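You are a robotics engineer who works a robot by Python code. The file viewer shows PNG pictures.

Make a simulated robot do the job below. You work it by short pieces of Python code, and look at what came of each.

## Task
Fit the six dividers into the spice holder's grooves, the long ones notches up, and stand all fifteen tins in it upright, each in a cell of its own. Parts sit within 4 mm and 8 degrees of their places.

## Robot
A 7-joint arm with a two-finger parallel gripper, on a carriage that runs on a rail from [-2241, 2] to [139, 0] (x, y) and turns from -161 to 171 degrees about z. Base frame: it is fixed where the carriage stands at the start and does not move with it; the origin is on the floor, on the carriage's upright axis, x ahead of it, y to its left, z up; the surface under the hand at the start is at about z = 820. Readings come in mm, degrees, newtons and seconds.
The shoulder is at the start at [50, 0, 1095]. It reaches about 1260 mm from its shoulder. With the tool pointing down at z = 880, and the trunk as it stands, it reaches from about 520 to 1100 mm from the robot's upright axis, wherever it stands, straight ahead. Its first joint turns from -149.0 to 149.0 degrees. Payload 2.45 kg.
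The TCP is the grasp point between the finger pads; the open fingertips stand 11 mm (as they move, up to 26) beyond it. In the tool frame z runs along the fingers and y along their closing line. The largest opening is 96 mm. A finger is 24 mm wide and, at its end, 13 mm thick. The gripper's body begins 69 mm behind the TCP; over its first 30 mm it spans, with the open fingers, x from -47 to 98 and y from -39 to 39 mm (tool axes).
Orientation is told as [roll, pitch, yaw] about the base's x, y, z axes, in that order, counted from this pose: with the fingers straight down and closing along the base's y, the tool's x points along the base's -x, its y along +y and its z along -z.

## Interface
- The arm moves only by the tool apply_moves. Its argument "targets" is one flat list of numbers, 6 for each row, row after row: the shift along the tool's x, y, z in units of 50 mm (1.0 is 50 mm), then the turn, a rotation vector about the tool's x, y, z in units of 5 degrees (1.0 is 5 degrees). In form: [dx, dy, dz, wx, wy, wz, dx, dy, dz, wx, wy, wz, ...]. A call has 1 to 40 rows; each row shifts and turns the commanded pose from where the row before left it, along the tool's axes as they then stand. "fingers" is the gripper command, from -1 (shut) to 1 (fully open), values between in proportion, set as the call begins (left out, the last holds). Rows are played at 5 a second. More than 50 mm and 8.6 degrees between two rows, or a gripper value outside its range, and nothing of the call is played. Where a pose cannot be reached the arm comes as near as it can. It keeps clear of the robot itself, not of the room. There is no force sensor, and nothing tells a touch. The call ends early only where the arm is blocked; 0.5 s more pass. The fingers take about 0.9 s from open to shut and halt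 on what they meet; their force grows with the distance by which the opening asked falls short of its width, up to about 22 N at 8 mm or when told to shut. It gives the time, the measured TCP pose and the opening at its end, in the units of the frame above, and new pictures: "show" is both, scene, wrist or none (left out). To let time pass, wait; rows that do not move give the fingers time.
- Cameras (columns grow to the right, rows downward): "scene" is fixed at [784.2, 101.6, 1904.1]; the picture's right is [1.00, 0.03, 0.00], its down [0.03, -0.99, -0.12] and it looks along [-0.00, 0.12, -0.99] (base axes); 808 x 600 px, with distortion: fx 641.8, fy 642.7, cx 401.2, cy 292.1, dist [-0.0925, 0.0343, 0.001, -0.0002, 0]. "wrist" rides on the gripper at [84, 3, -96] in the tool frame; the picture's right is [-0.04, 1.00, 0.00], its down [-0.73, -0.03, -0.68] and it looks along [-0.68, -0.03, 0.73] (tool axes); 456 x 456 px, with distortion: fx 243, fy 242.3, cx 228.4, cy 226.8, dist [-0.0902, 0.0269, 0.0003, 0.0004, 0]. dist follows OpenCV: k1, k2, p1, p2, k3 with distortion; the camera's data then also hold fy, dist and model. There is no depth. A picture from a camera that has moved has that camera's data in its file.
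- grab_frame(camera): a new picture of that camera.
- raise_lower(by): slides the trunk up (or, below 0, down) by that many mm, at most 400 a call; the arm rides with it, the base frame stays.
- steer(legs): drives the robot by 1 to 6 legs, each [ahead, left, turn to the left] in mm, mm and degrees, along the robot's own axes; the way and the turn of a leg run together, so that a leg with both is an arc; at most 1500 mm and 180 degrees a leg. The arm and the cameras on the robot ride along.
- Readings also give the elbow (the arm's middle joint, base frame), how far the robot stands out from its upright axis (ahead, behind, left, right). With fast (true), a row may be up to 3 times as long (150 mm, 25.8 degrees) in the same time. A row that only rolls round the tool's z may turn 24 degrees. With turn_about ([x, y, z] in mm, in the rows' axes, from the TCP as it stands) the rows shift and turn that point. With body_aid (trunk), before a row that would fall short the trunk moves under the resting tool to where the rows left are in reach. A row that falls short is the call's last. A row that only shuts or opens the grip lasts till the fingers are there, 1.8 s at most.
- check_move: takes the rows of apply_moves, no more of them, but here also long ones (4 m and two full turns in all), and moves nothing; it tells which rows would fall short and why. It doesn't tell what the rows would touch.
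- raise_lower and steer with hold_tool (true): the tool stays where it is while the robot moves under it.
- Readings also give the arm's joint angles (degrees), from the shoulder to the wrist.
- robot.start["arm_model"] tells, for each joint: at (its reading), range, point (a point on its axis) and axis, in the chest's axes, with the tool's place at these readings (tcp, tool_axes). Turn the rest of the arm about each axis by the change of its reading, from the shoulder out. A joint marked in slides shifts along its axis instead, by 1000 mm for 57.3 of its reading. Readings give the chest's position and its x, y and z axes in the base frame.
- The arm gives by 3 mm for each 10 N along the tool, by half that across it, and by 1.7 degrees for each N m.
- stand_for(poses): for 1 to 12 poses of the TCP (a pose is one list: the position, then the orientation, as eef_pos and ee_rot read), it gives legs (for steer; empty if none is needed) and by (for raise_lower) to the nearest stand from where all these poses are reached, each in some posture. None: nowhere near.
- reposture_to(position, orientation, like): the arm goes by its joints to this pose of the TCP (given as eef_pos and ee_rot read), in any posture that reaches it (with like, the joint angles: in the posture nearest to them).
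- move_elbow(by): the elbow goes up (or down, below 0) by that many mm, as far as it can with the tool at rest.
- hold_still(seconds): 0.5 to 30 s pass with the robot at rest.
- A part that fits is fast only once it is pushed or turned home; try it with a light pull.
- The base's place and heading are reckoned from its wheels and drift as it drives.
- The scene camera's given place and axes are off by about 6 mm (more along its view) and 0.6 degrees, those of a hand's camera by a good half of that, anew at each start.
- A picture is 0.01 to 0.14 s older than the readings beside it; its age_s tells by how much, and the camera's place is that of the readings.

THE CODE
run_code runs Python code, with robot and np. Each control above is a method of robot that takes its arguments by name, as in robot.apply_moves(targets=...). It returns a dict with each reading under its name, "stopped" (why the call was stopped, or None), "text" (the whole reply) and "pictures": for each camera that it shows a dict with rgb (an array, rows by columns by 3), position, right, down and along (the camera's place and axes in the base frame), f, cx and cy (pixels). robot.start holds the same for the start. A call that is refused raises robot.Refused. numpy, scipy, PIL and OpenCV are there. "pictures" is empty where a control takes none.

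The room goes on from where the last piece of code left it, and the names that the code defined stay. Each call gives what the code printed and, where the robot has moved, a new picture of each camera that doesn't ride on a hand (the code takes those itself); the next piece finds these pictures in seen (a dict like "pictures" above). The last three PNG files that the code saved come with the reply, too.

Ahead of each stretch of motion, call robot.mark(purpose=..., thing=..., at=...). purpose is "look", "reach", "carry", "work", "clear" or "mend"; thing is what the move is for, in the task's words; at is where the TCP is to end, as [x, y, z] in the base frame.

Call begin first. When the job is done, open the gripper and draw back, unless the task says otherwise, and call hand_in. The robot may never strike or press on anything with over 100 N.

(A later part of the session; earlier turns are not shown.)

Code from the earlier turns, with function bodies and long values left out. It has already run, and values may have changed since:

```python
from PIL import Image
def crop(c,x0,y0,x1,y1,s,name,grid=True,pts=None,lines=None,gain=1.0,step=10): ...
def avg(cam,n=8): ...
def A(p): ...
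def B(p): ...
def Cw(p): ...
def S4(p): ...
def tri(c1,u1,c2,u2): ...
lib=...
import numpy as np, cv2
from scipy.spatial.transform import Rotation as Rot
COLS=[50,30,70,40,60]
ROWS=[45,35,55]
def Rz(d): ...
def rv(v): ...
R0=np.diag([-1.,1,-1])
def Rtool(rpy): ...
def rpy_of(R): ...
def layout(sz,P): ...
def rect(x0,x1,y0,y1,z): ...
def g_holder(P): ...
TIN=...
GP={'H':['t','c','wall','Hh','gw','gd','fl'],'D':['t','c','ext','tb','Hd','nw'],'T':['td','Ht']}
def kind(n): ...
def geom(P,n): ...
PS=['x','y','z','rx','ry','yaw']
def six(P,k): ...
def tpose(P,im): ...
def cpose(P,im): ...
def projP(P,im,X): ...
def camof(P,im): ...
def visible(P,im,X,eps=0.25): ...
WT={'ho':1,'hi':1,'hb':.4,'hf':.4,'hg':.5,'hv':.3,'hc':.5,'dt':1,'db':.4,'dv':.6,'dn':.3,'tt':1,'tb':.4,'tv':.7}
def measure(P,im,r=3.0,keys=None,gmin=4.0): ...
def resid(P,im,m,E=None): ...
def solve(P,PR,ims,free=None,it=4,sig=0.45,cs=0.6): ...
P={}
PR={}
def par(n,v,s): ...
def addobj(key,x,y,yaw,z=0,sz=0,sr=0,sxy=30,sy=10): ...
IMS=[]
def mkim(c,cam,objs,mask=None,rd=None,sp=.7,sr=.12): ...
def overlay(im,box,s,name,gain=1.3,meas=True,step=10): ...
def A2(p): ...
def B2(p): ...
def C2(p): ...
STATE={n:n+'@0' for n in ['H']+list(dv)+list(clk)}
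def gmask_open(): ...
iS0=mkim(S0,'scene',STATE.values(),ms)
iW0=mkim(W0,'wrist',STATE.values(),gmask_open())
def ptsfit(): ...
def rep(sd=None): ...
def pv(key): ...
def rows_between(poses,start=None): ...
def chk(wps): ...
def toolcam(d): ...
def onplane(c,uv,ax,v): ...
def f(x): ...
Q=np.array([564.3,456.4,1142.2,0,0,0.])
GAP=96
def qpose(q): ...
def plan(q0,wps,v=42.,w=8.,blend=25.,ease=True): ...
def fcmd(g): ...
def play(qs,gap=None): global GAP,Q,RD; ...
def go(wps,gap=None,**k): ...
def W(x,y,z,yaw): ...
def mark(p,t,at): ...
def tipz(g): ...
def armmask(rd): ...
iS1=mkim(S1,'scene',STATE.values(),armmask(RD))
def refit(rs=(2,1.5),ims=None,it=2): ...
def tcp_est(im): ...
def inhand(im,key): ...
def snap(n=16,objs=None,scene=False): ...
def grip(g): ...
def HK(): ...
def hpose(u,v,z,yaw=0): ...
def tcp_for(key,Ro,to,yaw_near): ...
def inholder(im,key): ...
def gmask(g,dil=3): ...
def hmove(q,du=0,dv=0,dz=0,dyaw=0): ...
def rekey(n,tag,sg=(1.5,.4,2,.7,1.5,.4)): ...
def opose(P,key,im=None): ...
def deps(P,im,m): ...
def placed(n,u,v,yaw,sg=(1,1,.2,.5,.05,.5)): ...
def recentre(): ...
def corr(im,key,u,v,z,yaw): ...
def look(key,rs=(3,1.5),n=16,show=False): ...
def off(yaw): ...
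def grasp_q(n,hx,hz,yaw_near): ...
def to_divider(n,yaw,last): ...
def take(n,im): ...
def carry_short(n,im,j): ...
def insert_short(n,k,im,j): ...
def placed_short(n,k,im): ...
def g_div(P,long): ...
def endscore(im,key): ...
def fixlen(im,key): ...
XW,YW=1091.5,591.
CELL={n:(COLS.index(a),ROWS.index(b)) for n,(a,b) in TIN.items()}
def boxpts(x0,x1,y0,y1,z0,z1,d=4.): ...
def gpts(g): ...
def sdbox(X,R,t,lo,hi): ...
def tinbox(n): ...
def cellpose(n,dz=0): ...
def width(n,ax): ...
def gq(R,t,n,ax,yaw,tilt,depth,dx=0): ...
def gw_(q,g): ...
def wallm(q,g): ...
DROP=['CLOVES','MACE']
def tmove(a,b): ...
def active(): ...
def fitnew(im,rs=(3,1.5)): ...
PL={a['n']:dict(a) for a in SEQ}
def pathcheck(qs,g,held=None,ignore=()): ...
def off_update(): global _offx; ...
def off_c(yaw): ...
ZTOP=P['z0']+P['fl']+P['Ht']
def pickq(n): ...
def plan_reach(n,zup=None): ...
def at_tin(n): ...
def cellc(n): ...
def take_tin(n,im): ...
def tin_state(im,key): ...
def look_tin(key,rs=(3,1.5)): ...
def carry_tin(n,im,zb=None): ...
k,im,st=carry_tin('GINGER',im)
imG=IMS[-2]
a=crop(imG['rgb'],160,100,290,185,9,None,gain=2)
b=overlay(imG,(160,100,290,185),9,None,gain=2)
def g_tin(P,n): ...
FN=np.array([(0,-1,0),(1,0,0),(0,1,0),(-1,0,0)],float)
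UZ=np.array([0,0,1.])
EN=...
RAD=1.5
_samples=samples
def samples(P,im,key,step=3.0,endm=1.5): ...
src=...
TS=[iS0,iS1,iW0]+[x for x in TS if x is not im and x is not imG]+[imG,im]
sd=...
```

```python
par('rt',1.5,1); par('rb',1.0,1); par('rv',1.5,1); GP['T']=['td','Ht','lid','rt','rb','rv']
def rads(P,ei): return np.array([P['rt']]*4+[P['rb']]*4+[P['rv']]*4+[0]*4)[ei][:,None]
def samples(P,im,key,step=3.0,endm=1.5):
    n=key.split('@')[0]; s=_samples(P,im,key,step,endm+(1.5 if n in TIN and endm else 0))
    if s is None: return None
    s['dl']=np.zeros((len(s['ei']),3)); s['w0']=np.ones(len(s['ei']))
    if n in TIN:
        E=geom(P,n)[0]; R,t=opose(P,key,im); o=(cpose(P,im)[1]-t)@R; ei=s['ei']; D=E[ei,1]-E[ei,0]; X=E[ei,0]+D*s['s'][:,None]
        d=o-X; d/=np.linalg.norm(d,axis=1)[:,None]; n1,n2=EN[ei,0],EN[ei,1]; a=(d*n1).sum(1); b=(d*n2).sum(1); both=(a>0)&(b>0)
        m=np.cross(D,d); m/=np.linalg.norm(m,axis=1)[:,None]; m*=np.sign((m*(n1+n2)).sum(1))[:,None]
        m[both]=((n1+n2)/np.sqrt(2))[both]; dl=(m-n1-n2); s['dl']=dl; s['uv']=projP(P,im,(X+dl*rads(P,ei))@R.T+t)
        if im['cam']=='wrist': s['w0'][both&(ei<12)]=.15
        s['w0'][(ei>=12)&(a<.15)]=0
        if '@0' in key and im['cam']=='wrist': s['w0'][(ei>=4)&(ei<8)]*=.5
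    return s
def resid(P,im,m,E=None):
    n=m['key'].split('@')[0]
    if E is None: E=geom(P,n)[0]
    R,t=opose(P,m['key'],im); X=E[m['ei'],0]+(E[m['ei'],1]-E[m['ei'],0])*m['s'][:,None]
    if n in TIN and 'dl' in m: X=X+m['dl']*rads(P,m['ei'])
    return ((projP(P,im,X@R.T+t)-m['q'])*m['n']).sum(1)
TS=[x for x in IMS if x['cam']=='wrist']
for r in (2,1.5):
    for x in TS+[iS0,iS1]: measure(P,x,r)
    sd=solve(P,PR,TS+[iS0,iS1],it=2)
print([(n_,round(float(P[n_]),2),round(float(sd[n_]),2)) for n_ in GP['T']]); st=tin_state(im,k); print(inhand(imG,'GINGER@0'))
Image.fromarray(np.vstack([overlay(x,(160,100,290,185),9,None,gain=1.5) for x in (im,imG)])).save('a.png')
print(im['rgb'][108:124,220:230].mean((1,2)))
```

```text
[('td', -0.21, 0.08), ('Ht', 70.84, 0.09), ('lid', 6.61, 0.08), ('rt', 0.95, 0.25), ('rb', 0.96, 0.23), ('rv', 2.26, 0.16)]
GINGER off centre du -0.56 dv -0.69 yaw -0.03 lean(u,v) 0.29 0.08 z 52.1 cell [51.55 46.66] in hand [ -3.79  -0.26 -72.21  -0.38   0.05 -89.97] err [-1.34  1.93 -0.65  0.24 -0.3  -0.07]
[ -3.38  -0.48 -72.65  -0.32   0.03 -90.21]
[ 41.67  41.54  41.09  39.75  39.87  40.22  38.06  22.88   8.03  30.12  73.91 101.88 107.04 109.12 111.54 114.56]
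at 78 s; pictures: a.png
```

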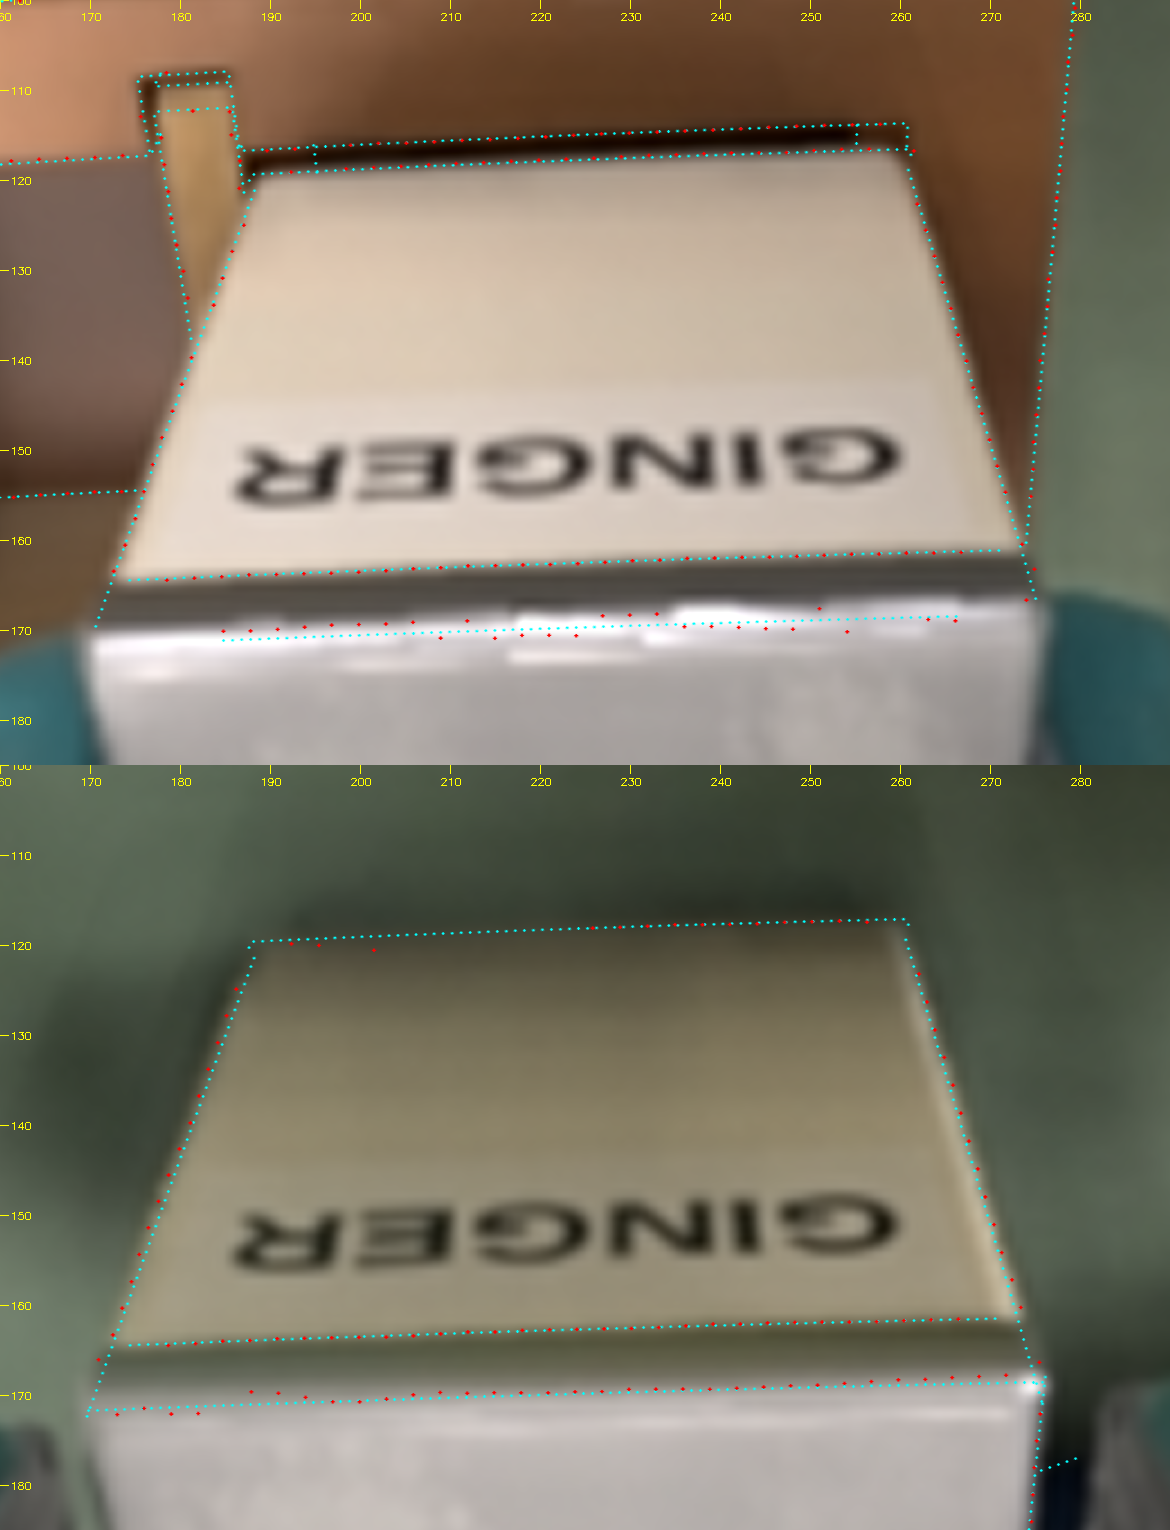

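```python
for n_ in GP['T']: PR[n_]=(P[n_],0)
ZTOP=P['z0']+P['fl']+P['Ht']
def width(n,ax): return TIN[n][0 if ax=='a' else 1]-.1
def tinbox(n): a,b=TIN[n]; return np.array([-a/2,-b/2,0]),np.array([a/2,b/2,P['Ht']])
def take_tin(n,im):
    h=inhand(im,STATE[n]); key=n+'@hand'; Rl=Rot.from_euler('xyz',h[3:],degrees=True).as_matrix()
    yaw=round(np.degrees(np.arctan2(Rl[1,0],Rl[0,0]))/90)*90; pit=np.degrees(np.arctan2(Rl[0,2],Rl[2,2])); e=Rz(yaw).T@[0,pit,0]
    for s,v,sg in zip(PS,[h[0],-.2,h[2],e[0],e[1],yaw],[1,1.2,1,.6,.6,.5]): par(key+'.'+s,v,sg)
    STATE[n]=key; return key
def tq(im,st,z,at=0.):
    "command that centres the tin's cross-section 'at' mm over its bottom, with the bottom at z"
    h,c,dy,ln=st; o=np.tan(np.radians(ln))*at
    return hmove(im['Q'],c[0]-h[0]-o[0],c[1]-h[1]-o[1],z-h[2],-dy)
def insert_tin(n,k,im,st):
    h,c,dy,ln=st
    if np.abs(h[:2]-c).max()>1.5 or abs(dy)>.8:
        go([tq(im,st,P['Hh']+2.6)],v=10); im,st=look_tin(k)
    assert np.abs(st[3]).max()<1.2,'lean'
    q1=tq(im,st,min(P['Hh']+2.0,st[0][2])); q2=tq(im,st,P['Hh']-.6); q3=tq(im,st,P['Hh']-4.5)
    play([q1,q2,q3]); k2=rekey(n,'b',(1,.6,1.5,1,1,.5)); im,st=look_tin(k2)
    if st[0][2]>P['Hh']-2.2 or np.abs(pv(k2)-pv(k))[3:5].max()>.8: raise RuntimeError('caught on the rim?')
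    return lower_tin(n,k2,im,st)
def lower_tin(n,k2,im,st):
    z=P['fl']-.9
    if n in DROP:
        X=gw_(tcp_est(im),width(n,PL[n]['ax'])); z=st[0][2]-(X[:,2].min()-ZTOP-1.8); print('stop at',z)
    go([tq(im,st,z,18)],v=14); k3=rekey(n,'c',(1,.6,1.5,1,1,.5)); im,st=look_tin(k3); im['contact']=1
    return k3,im,st
k,im,st=insert_tin('GINGER',k,im,st)
```

```text
t=79.0 rows=3 Q [649.02 310.49 934.34   0.     0.    45.05] err [-2.12  1.01 -1.14  0.1  -0.3  -0.05] gap 50.1 
GINGER off centre du 0.27 dv -0.05 yaw 0.02 lean(u,v) 0.34 0.21 z 43.0 cell [51.54 46.72] in hand [ -3.92  -0.21 -72.23  -0.5    0.11 -89.98] err [-1.04  1.8  -1.    0.23 -0.29 -0.04]
t=80.2 rows=4 Q [648.74 310.75 898.81   0.     0.    45.03] err [-0.54  0.55 -0.01  0.   -0.3  -0.03] gap 50.1 
GINGER off centre du 0.67 dv -0.62 yaw -0.11 lean(u,v) -0.03 0.36 z 9.3 cell [51.55 46.71] in hand [ -4.17  -0.32 -72.12  -0.65  -0.2  -90.09] err [-0.84  1.16  0.7   0.17 -0.29 -0.04]
at 80 s; pictures: scene, a.png
```

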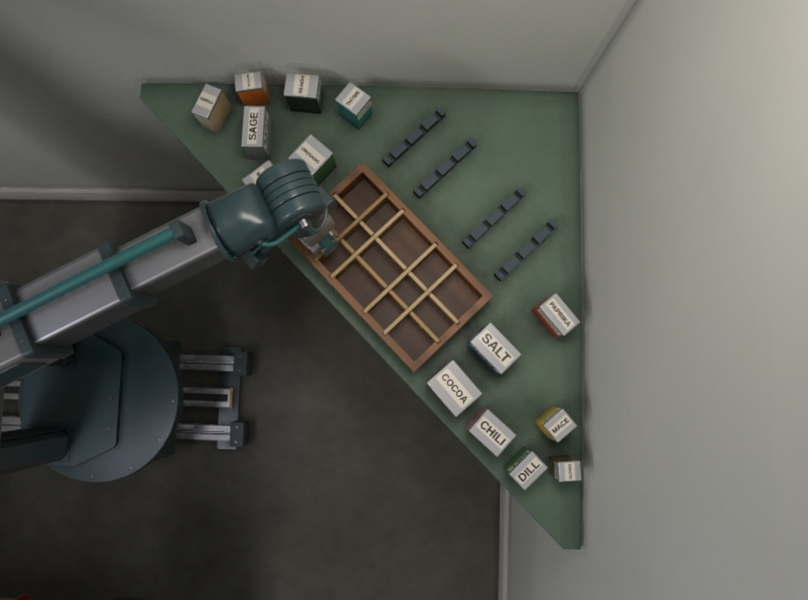

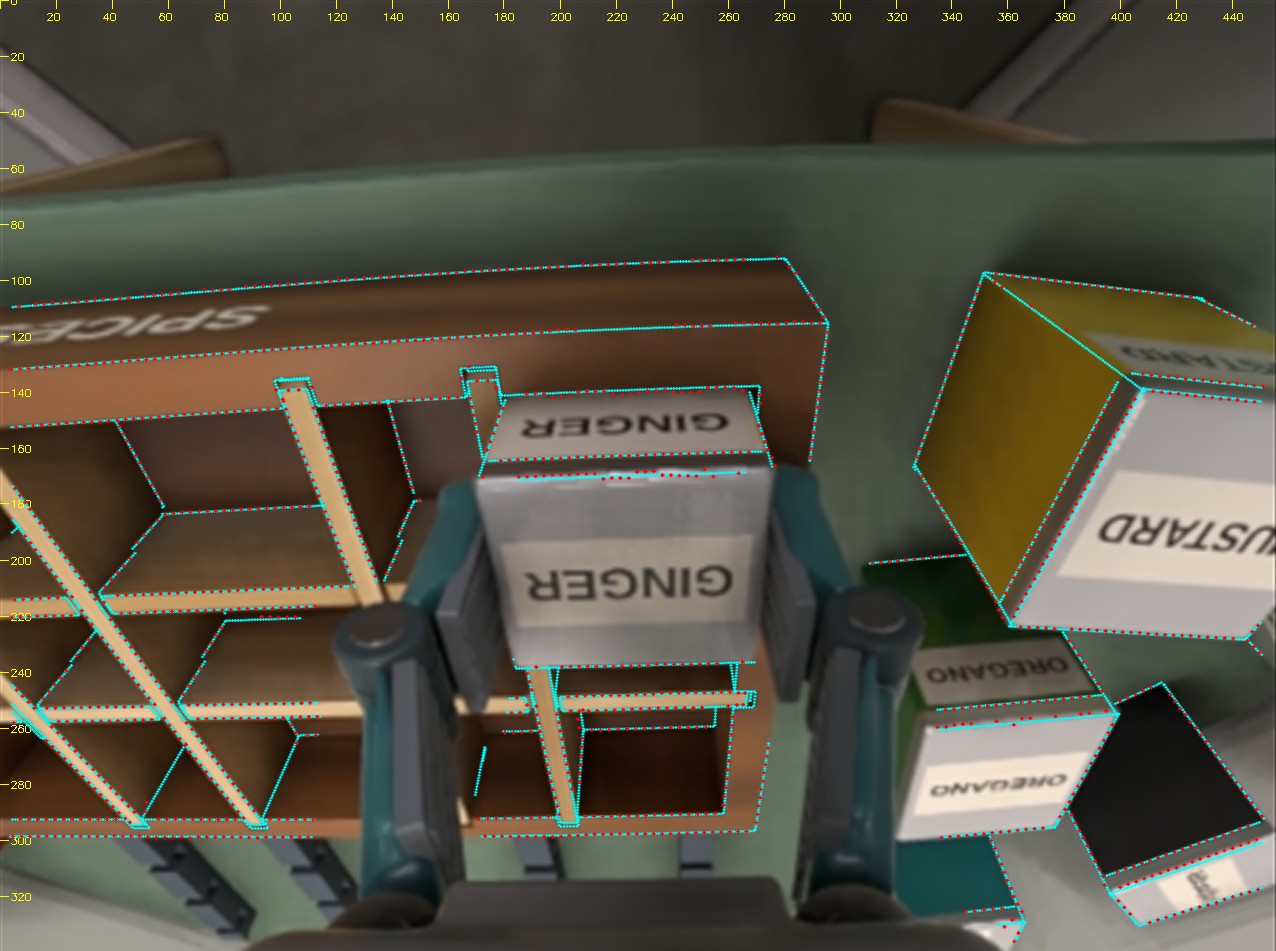

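```python
def placed_tin(n,k,im):
    h=inholder(im,k); c,_=cellc(n); placed(n,*(c+np.clip(h[:2]-c,-.8,.8)),round(h[5]/180)*180,(.8,.8,1.5,.6,.6,1.))
def lid_off(im):
    e=tcp_est(im)-im['Q']; e[3:]=0; e[2]=0; return e
def next_tin(prev,n):
    a=PL[n]; w=width(n,a['ax']); wp=width(prev,PL[prev]['ax']); grel=wp+11; gn=w+(14 if n=='SAFFRON' else 16); off_update()
    g=pickq(n); nearwall=wallm(g+off_c(g[5]),gn)<16
    up=Q.copy(); up[2]+=max(ZTOP+15-gw_(Q,wp)[:,2].min(),15); ov=g.copy(); ov[2]+=ZTOP+15-gw_(g,gn)[:,2].min()
    if nearwall:
        X=gw_(g,gn); ax=0 if XW-X[:,0].max()<YW-X[:,1].max() else 1; ov[ax]-=9; end=ov.copy(); end[2]-=13; end[ax]+=3
    else: end=g
    g1=max(grel,gn); qs=plan(Q,[up,ov,end],v=40,blend=[14,14]); full=np.vstack([qs,plan(qs[-1],[g])]) if nearwall else qs
    pc=pathcheck(full,[g1]); lim=1.4 if prev in DROP else 4.5
    ok=g1<=w+32 and min(pc.values())>4.5 and pc['wall']>7 and min([v for k_,v in pc.items() if k_ not in (prev,n,'holder','wall') and '@0' in STATE[k_]]+[99])>6
    print('one call' if ok else 'two calls',round(g1),pc)
    if ok:
        mark('clear',prev.lower()+' tin',up); play([Q],g1); mark('reach',n.lower()+' tin',g); play(qs)
    else:
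        q1=plan(Q,[up],v=30); pc=pathcheck(q1,[grel]); print(pc); assert min(pc.values())>lim-.5
        mark('clear',prev.lower()+' tin',up); play(np.vstack([Q,q1]),grel)
        qs=plan(Q,[ov,end],v=40,blend=[14]); pc=pathcheck(qs,[gn]); print(pc); assert min(pc.values())>4.5
        pc=pathcheck(qs[:4],[gn,grel]); assert min(pc.values())>4.5
        mark('reach',n.lower()+' tin',g); play(qs,gn)
    im=at_tin(n)
    if nearwall:
        g=pickq(n); g=g+off_c(g[5])-lid_off(im); so=RD['stands out']; X=gw_(tcp_est(im),GAP)
        print('stands out',so[0],so[2],'model',X[:,0].max().round(1),X[:,1].max().round(1),'wall margin at grip',wallm(g+lid_off(im),GAP))
    return im,(g if nearwall else None)
def descend(n,g):
    mid=g.copy(); mid[2]=Q[2]-6; go([mid,g],v=22,blend=[5]); return at_tin(n)
placed_tin('GINGER',k,im)
im,g=next_tin('GINGER','CUMIN')
```

```text
two calls 61 {'wall': 11.5, 'GINGER': 4.2, 'CUMIN': 14.3}
{'wall': 99.0, 'GINGER': 4.9, 'holder': 13.5}
t=81.7 rows=4 Q [648.74 310.75 936.17   0.     0.    45.03] err [-0.84  0.75 -0.17  0.   -0.1  -0.13] gap 60.6 
{'wall': 17.5, 'GINGER': 14.5, 'CUMIN': 11.8}
t=84.0 rows=9 Q [455.83 518.88 923.69   0.     0.    67.67] err [-2.43 -0.38  0.51  0.2   0.    0.03] gap 46.2 
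CUMIN in hand [  10.42    2.37 -105.83    0.17   -0.13  -90.15] err [-1.24  0.7   0.28  0.13  0.17 -0.09]
stands out 507.0 572.0 model 507.3 572.7 wall margin at grip 11.769081559575852
at 84 s; pictures: scene, c.png
```

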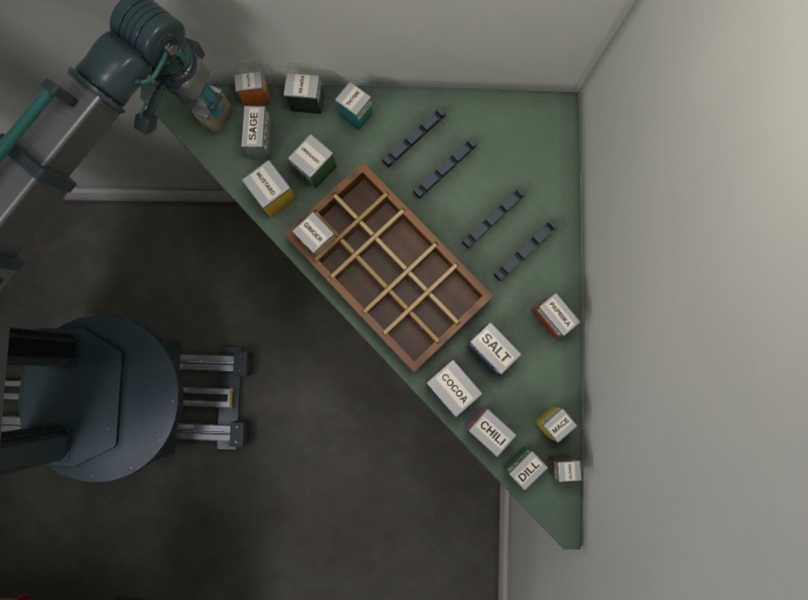

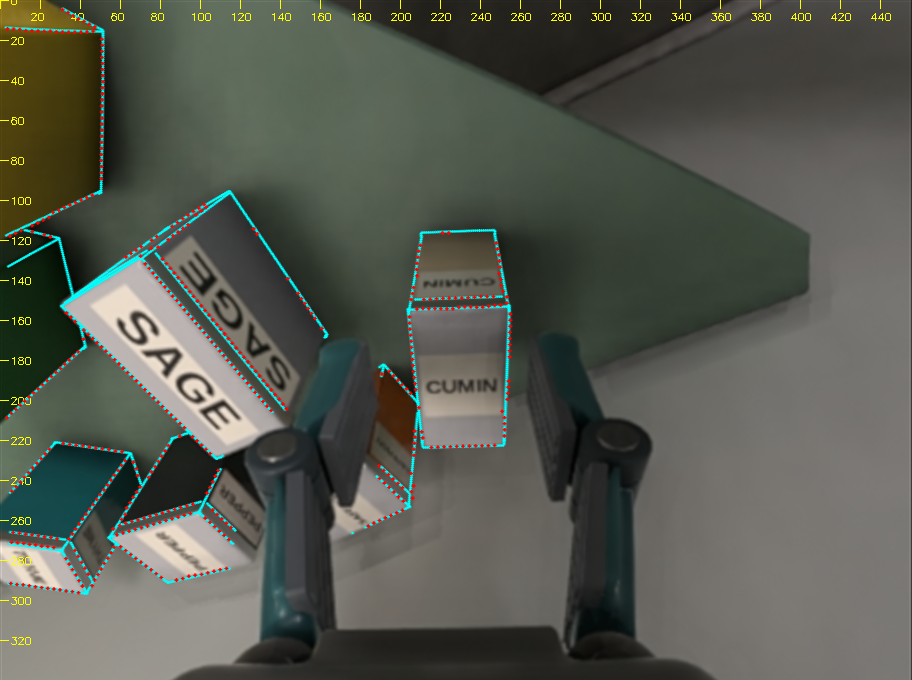

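```python
def checkgrasp(n,im):
    h=inhand(im,STATE[n]); R,t=opose(P,STATE[n]); Rt,pt=tpose(P,im); y=(Rt@R0).T@(t+[0,0,60]-pt)
    assert abs(y[1])<2.5 and abs((h[5]+45)%90-45)<2.5,(y,h)
im=descend('CUMIN',g); checkgrasp('CUMIN',im)
k,im,st=carry_tin('CUMIN',im)
```

```text
t=85.3 rows=3 Q [455.74 525.53 892.7    0.     0.    67.43] err [-1.44  1.77  0.9   0.3   0.    0.27] gap 46.2 
CUMIN in hand [  2.93   0.22 -74.79   0.09  -0.16 -90.22] err [-0.36  1.69  0.21  0.16  0.09  0.12]
t=86.0 rows=1 Q [455.74 525.53 892.7    0.     0.    67.43] err [-1.54  1.67  1.    0.2   0.    0.27] gap 30.2 
{'wall': 11.3, 'holder': 4.5}
t=89.7 rows=15 Q [749.21 343.8  945.26   0.     0.    45.02] err [-2.11  0.5  -1.06 -0.1   0.2   0.18] gap 30.2 
CUMIN off centre du -0.53 dv 0.32 yaw 0.84 lean(u,v) 0.07 -0.04 z 51.6 cell [32.87 57.1 ] in hand [  3.36  -0.44 -75.25   0.08   0.09 -89.29] err [-1.4   2.02 -0.27 -0.02  0.04  0.13]
at 90 s; pictures: scene, c.png, a.png
```

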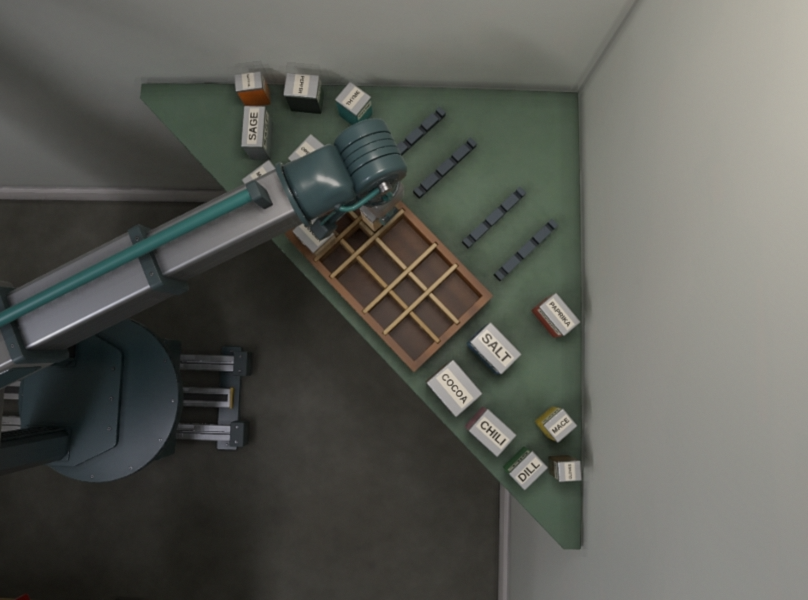

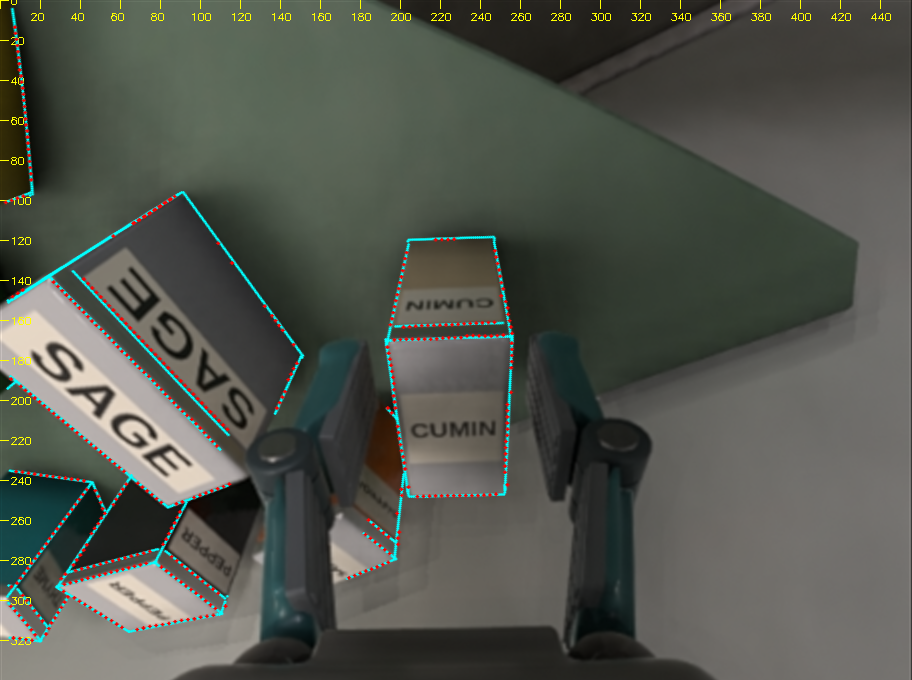

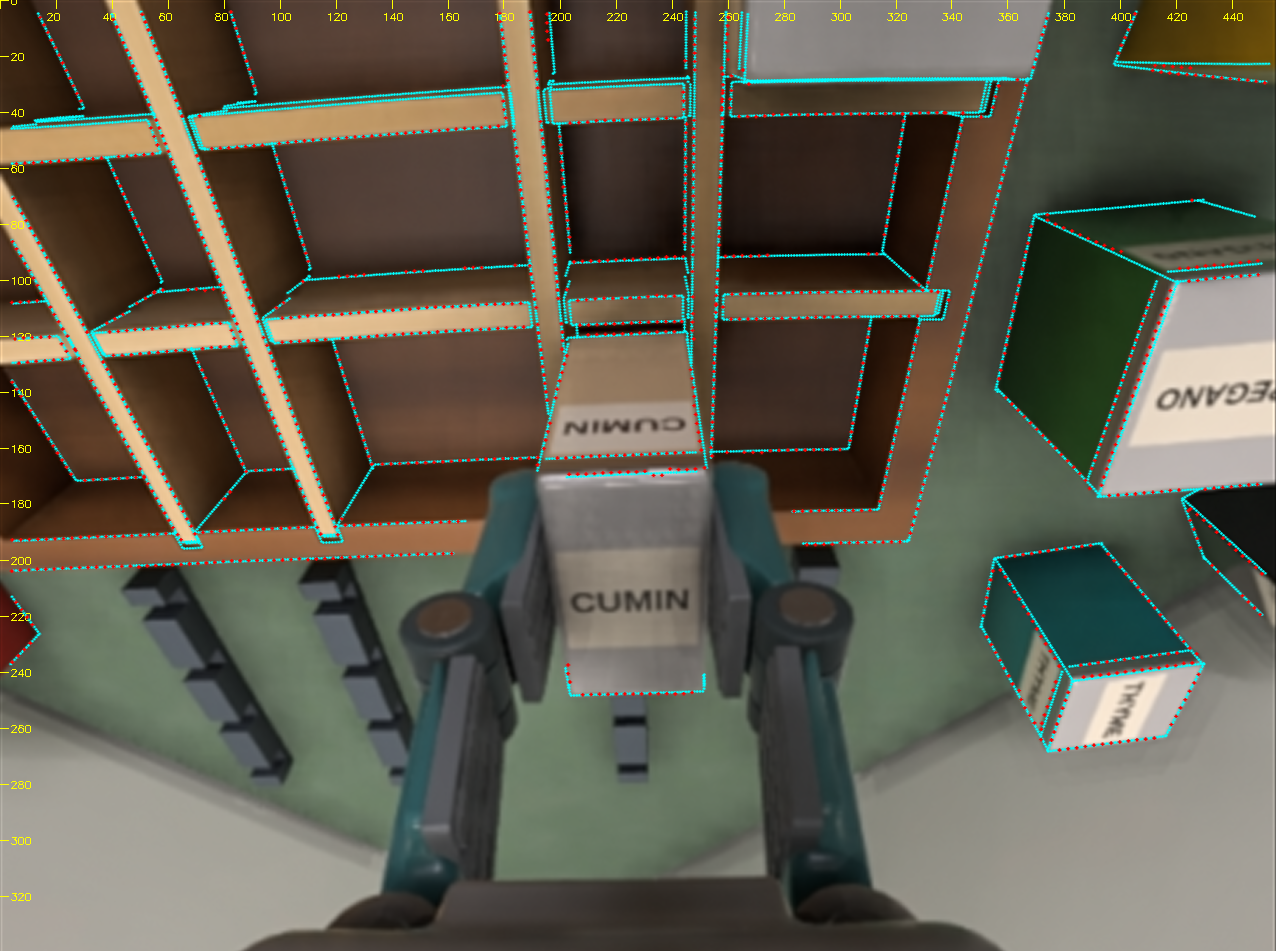

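```python
PR[k+'.yaw']=(-90,.15); fitnew(im,(1.5,)); st=tin_state(im,k)
_tt=take_tin
def take_tin(n,im):
    key=_tt(n,im); PR[key+'.yaw']=(P[key+'.yaw'],.15); return key
k,im,st=insert_tin('CUMIN',k,im,st)
```

```text
CUMIN off centre du -0.24 dv 0.23 yaw 0.22 lean(u,v) -0.13 -0.03 z 51.7 cell [32.87 57.1 ] in hand [  3.27  -0.72 -75.13   0.07  -0.12 -89.91] err [-1.4   2.02 -0.26 -0.01  0.04  0.13]
t=90.6 rows=3 Q [749.22 343.47 936.87   0.     0.    44.8 ] err [-1.42  1.23 -0.07 -0.1   0.3  -0.1 ] gap 30.2 
CUMIN off centre du 0.67 dv 1.88 yaw 0.30 lean(u,v) 0.06 -0.65 z 42.5 cell [32.9  57.07] in hand [  4.65  -0.66 -75.92   0.76   0.06 -89.33] err [-0.44  1.94 -0.29 -0.01  0.11 -0.15]
t=91.9 rows=4 Q [747.55 342.77 901.78   0.     0.    44.49] err [ 0.75  0.53  1.02 -0.1   0.2   0.21] gap 30.2 
CUMIN off centre du 0.56 dv 0.70 yaw 0.60 lean(u,v) -0.01 -1.04 z 8.5 cell [32.9  57.16] in hand [  5.16  -0.5  -76.18   1.03   0.04 -89.1 ] err [-0.14  1.32  1.01 -0.07 -0.01  0.23]
at 92 s; pictures: scene, a.png
```

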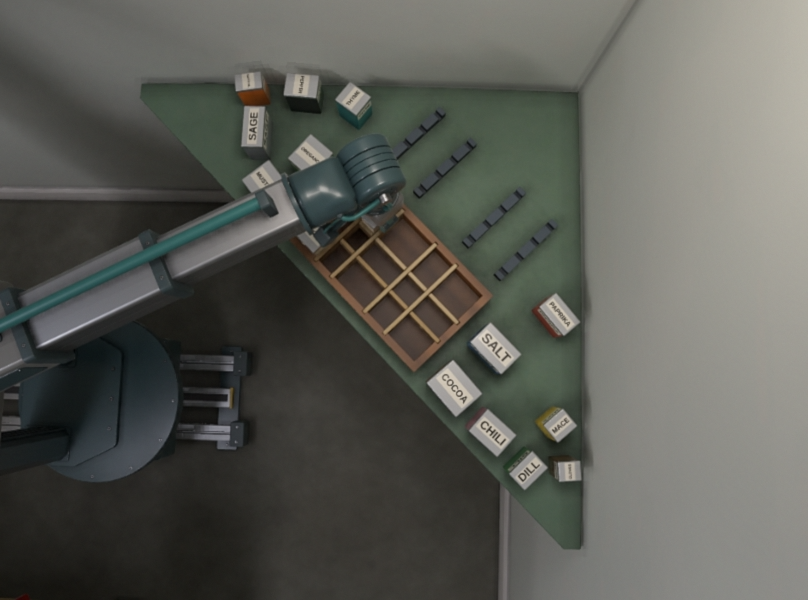

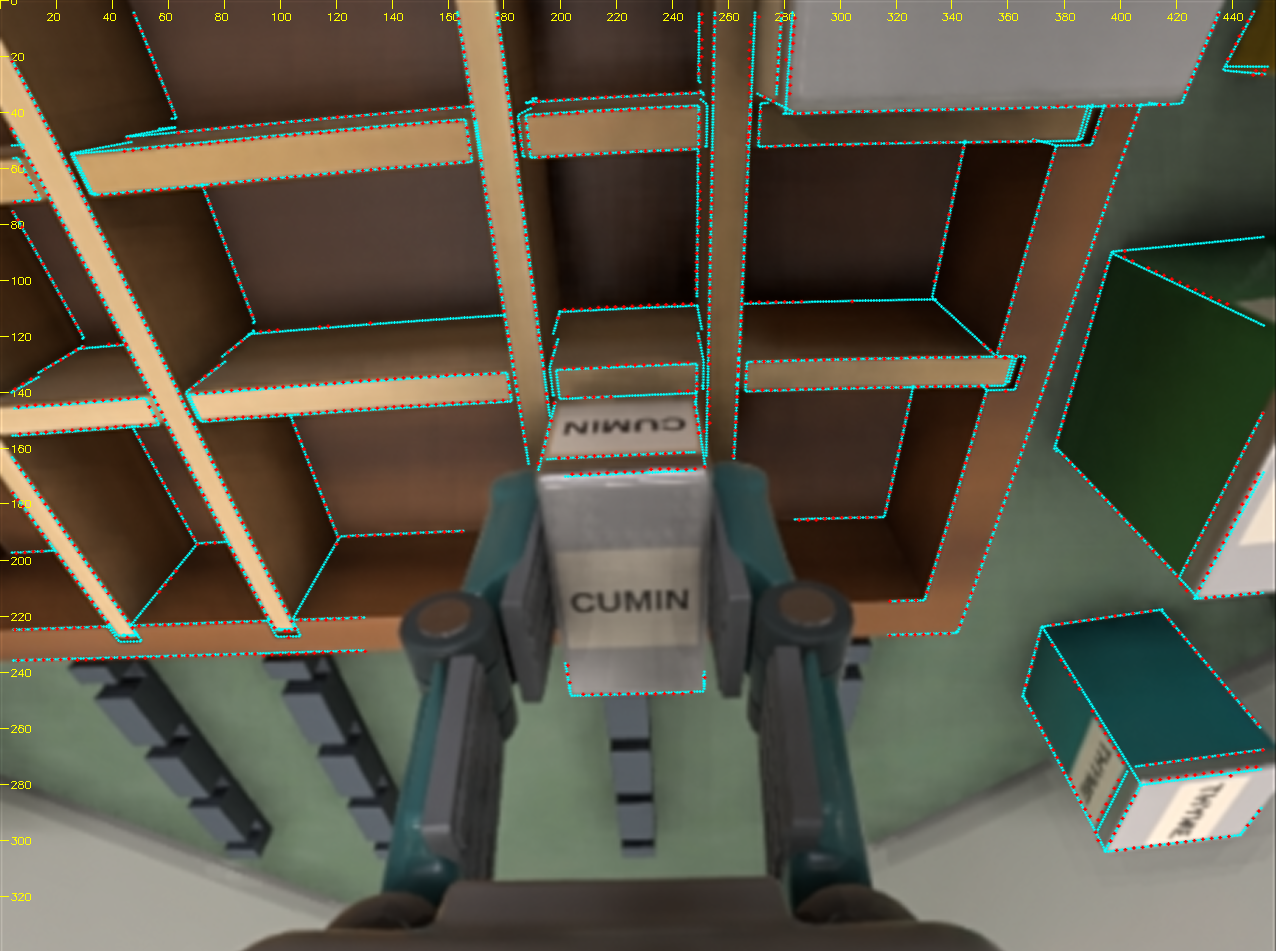

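```python
def slip(im0,im1,key):
    n=key.split('@')[0]; R,t=opose(P,key,im0); lo,hi=tinbox(n); out=[]
    uv=projP(P,im0,(np.array([[0,0,hi[2]]])@R.T+t))[0]; Rt=tpose(P,im0)[0]; hx=R.T@(Rt@[1,0,0]); hx[2]=0; hx=np.round(hx/np.linalg.norm(hx))
    uv2=projP(P,im0,(np.array([hx*hi+[0,0,hi[2]-14]])@R.T+t))[0]
    for c,hw,hh in ((uv,20,16),(uv2,20,12)):
        x,y=int(c[0]),int(c[1]); f=lambda im:(lambda g:cv2.GaussianBlur(g,(0,0),.8)-cv2.GaussianBlur(g,(0,0),3))(np.log(im['rgb'].mean(2)+10))
        a=f(im0)[y-hh:y+hh,x-hw:x+hw]; b=f(im1)[y-hh-10:y+hh+10,x-hw-10:x+hw+10]
        m=cv2.matchTemplate(b.astype(np.float32),a.astype(np.float32),cv2.TM_CCOEFF_NORMED); j,i=np.unravel_index(m.argmax(),m.shape); j=np.clip(j,1,19); i=np.clip(i,1,19)
        sub=lambda p,q,r:.5*(p-r)/(p-2*q+r)
        out.append((i-10+sub(*m[j,i-1:i+2]),j-10+sub(*m[j-1:j+2,i]),m.max()))
    return np.array(out)
print(slip(IMS[-3],IMS[-2],'CUMIN@hand'),slip(IMS[-3],IMS[-1],'CUMIN@hand'))
_s2=samples
def samples(P,im,key,step=3.0,endm=1.5):
    s=_s2(P,im,key,step,endm)
    if s is not None and '@hand' in key: s['w0'][s['w0']==.15]=.03
    return s
def look_in(k,im0):
    im=snap(12); im['skip']=[k]; fitnew(im,(3,1.5)); sl=slip(im0,im,k); print('slip px',sl.round(2).tolist()); st=tin_state(im,k)
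    overlay(im,(0,0,456,340),2.8,'a.png',gain=1.1,step=20); return im,st,np.abs(sl[0,:2]).max()
def insert_tin(n,k,im,st):
    h,c,dy,ln=st
    if np.abs(h[:2]-c).max()>1.5 or abs(dy)>.8:
        go([tq(im,st,P['Hh']+2.8)],v=10); im,st=look_tin(k)
    assert np.abs(st[3]).max()<1.2,'lean'
    im0=im; q1=tq(im,st,min(P['Hh']+2.0,st[0][2])); q2=tq(im,st,P['Hh']-.6); q3=tq(im,st,P['Hh']-4.5)
    play([q1,q2,q3]); im,st,sl=look_in(k,im0)
    globals().update(LAST=(k,im,st,im0))
    if st[0][2]>P['Hh']-2.4 or sl>.7: raise RuntimeError('caught on the rim?')
    return lower_tin(n,k,im,st,im0)
def lower_tin(n,k,im,st,im0):
    z=P['fl']-1.0
    if n in DROP:
        X=gw_(tcp_est(im),width(n,PL[n]['ax'])); z=st[0][2]-(X[:,2].min()-ZTOP-1.6); print('stop at',z)
    go([tq(im,st,z,18)],v=14); im,st,sl=look_in(k,im0); im['contact']=1
    return k,im,st
for x in IMS[-2:]: x['objs']=[('CUMIN@hand' if o.startswith('CUMIN') else o) for o in x['objs']]; x['meas']=[m for m in x['meas'] if not m['key'].startswith('CUMIN')]
placed_tin('CUMIN','CUMIN@hand',im)
im,g=next_tin('CUMIN','THYME')
```

```text
[[ 0.01  0.01  1.  ]
 [ 0.01 -0.02  1.  ]] [[ 0.01 -0.    1.  ]
 [ 0.01 -0.01  0.99]]
one call 61 {'wall': 13.0, 'THYME': 6.0, 'CUMIN': 12.9, 'PEPPER': 13.6}
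t=92.8 rows=1 Q [747.55 342.77 901.78   0.     0.    44.49] err [-0.95  0.53  0.92 -0.1   0.2   0.21] gap 61.2 
t=95.1 rows=8 Q [697.33 525.78 922.77   0.    -8.    53.96] err [-1.93  1.32 -2.07  0.    0.    0.14] gap 61.2 
THYME in hand [  -3.06    2.78 -104.63   -0.2     8.31   -0.14] err [-2.16  0.76 -0.68  0.18 -0.31  0.01]
stands out 739.0 564.0 model 744.0 570.6 wall margin at grip 13.026887161618788
at 95 s; pictures: scene, c.png
```

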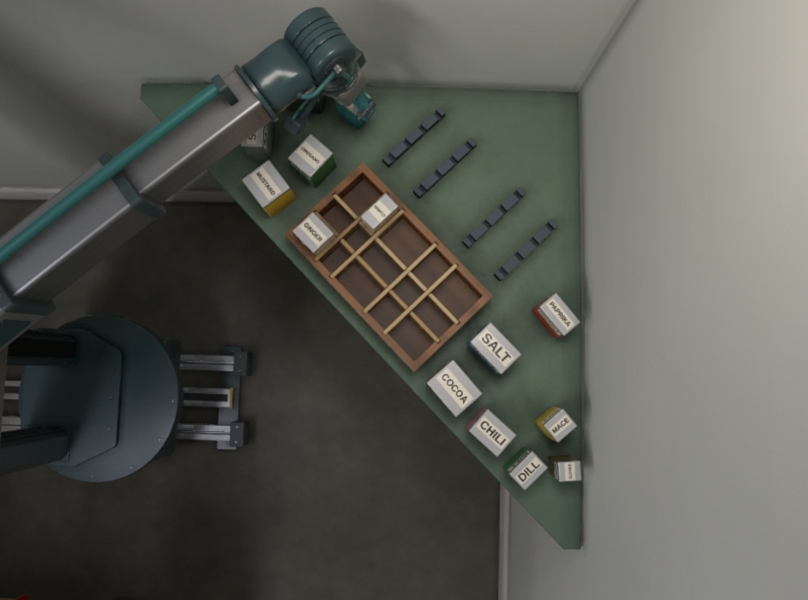

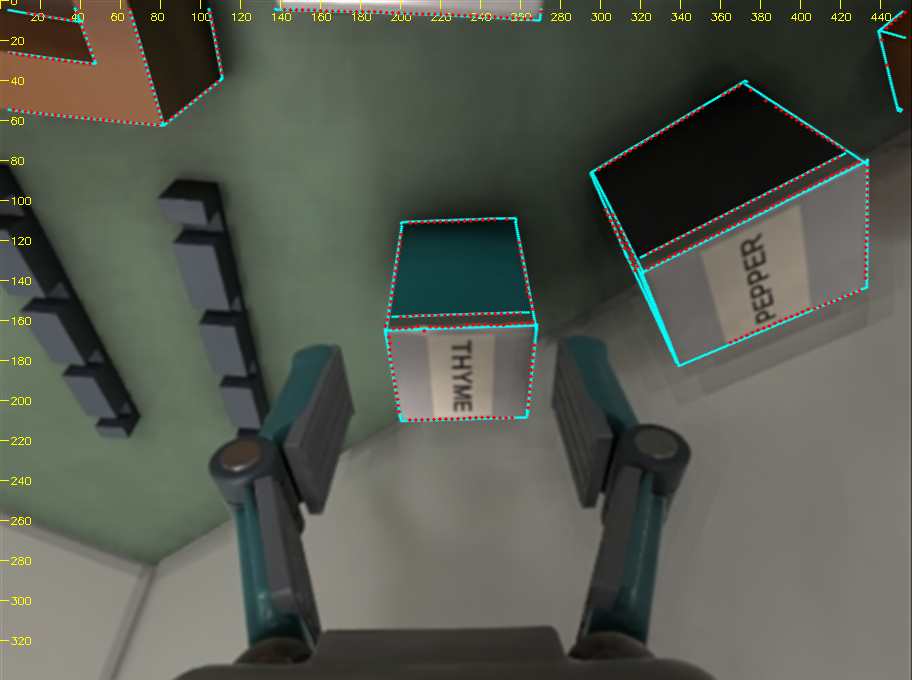

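```python
im=descend('THYME',g); checkgrasp('THYME',im)
k,im,st=carry_tin('THYME',im)
```

```text
t=96.1 rows=3 Q [698.46 532.64 892.9    0.    -8.    53.85] err [-0.26  1.06 -0.6  -0.1  -0.1   0.25] gap 61.2 
THYME in hand [ -5.79   0.07 -74.36  -0.2    8.27  -0.3 ] err [-1.41  1.4  -0.36  0.16 -0.27  0.16]
t=97.3 rows=1 Q [698.46 532.64 892.9    0.    -8.    53.85] err [-0.26  0.86 -0.7  -0.1  -0.2   0.25] gap 44.5 
{'wall': 12.6, 'CUMIN': 14.9, 'holder': 4.4}
t=101.1 rows=16 Q [769.64 186.66 944.89   0.    -8.   135.02] err [-0.54  2.24  0.31  0.   -0.1   0.08] gap 44.5 
THYME off centre du 0.11 dv 1.61 yaw 0.18 lean(u,v) -0.20 0.42 z 53.1 cell [41.13 46.95] in hand [ -5.88  -0.47 -73.92   0.13   8.35   0.02] err [-0.6   2.    0.35  0.29 -0.15  0.11]
at 101 s; pictures: scene, c.png, a.png
```

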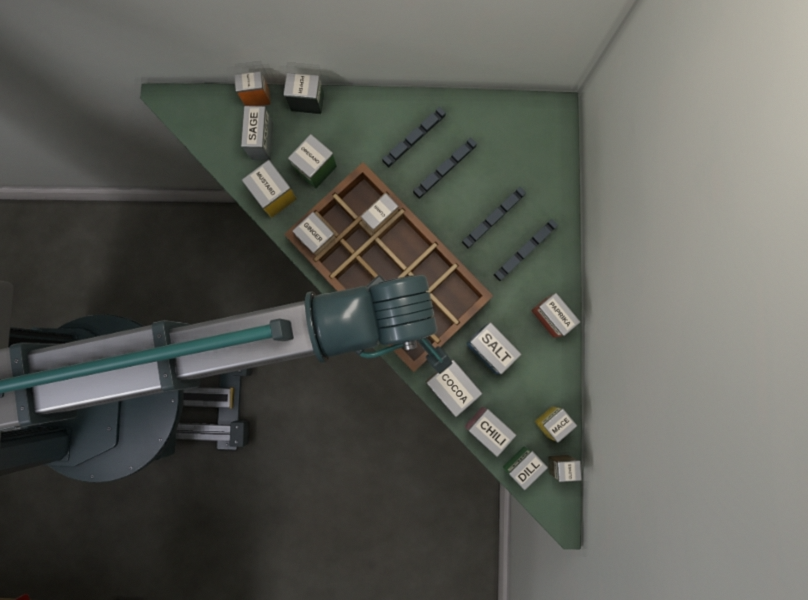

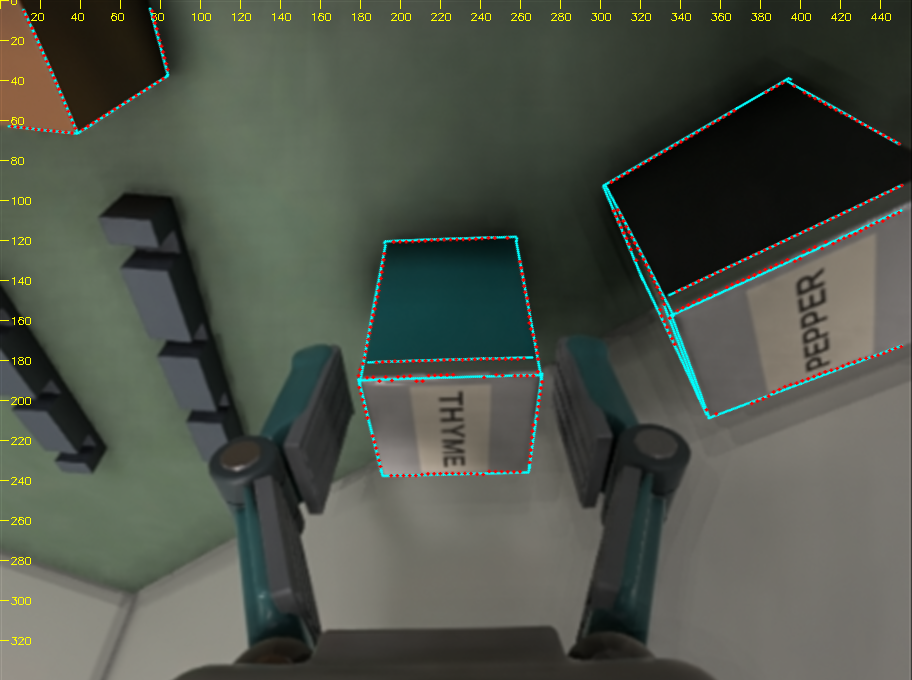

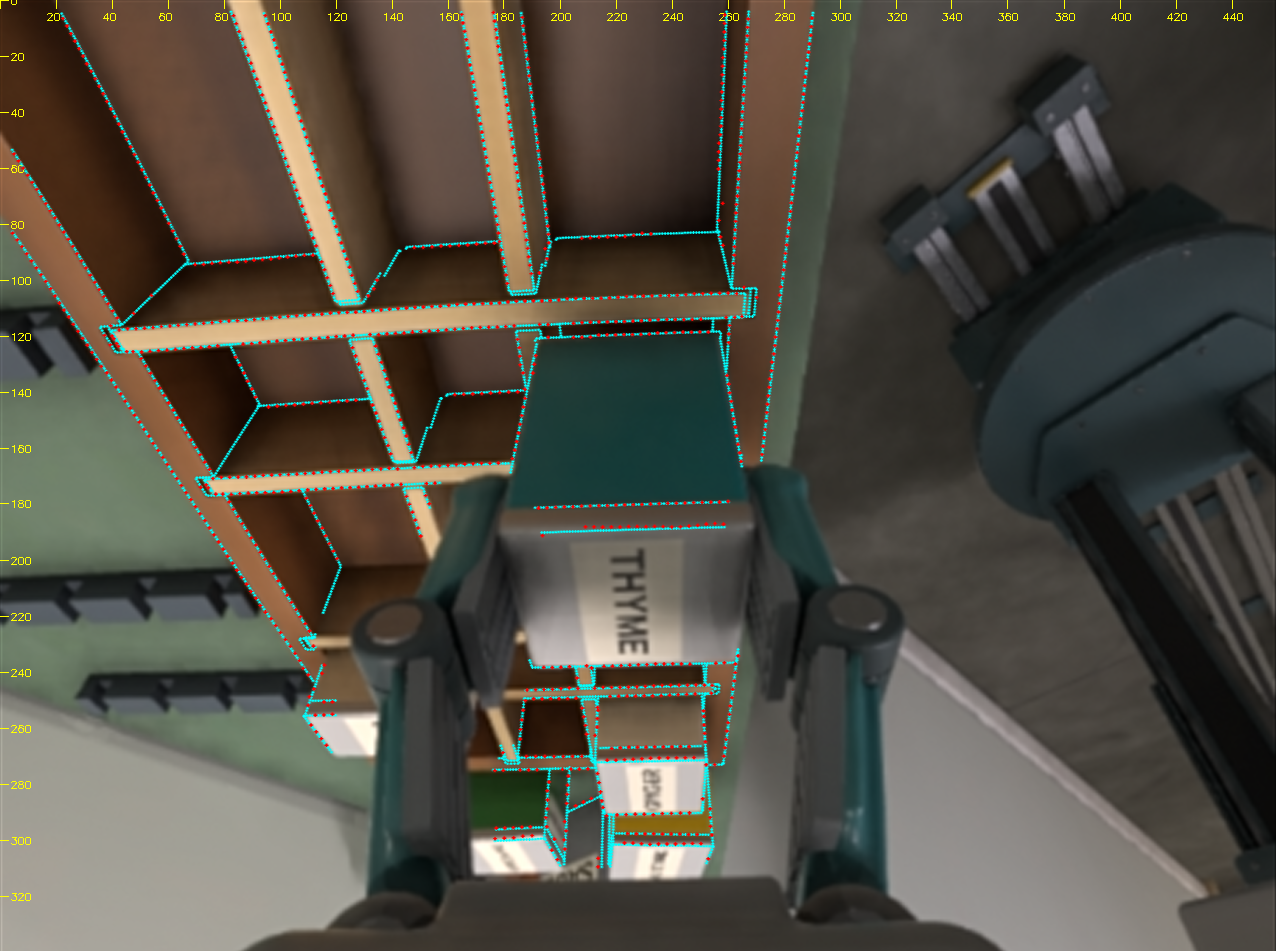

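```python
k,im,st=insert_tin('THYME',k,im,st)
```

```text
t=101.6 rows=1 Q [768.42 185.6  942.43   0.    -8.   134.83] err [ 0.48  1.2  -0.33  0.   -0.1   0.27] gap 44.5 
THYME off centre du 0.73 dv 0.93 yaw 0.18 lean(u,v) -0.16 0.47 z 49.7 cell [41.2  46.93] in hand [ -5.89  -0.37 -73.9    0.25   8.35   0.04] err [ 0.62  2.09 -0.61  0.22 -0.19  0.28]
t=102.7 rows=3 Q [767.25 185.46 936.07   0.    -8.   134.65] err [ 0.05  3.04 -0.87 -0.1  -0.1  -0.05] gap 44.5 
slip px [[-0.0, -0.01, 1.0], [-0.01, 0.07, 0.98]]
THYME off centre du -0.43 dv -0.80 yaw -0.31 lean(u,v) -0.18 0.41 z 42.9 cell [41.32 46.91] in hand [ -5.89  -0.37 -73.9    0.25   8.35   0.04] err [-0.33  1.75 -1.02  0.17 -0.17 -0.03]
t=104.0 rows=4 Q [768.07 185.58 900.46   0.    -8.   134.96] err [-1.17  1.12  0.04  0.   -0.1   0.04] gap 44.5 
slip px [[0.0, -0.0, 1.0], [-0.26, 0.14, 0.95]]
THYME off centre du -0.58 dv -0.64 yaw 0.15 lean(u,v) -0.16 0.39 z 9.2 cell [41.34 46.92] in hand [ -5.89  -0.37 -73.9    0.25   8.35   0.04] err [-1.1   1.8   0.85  0.14 -0.19  0.13]
at 104 s; pictures: scene, a.png
```

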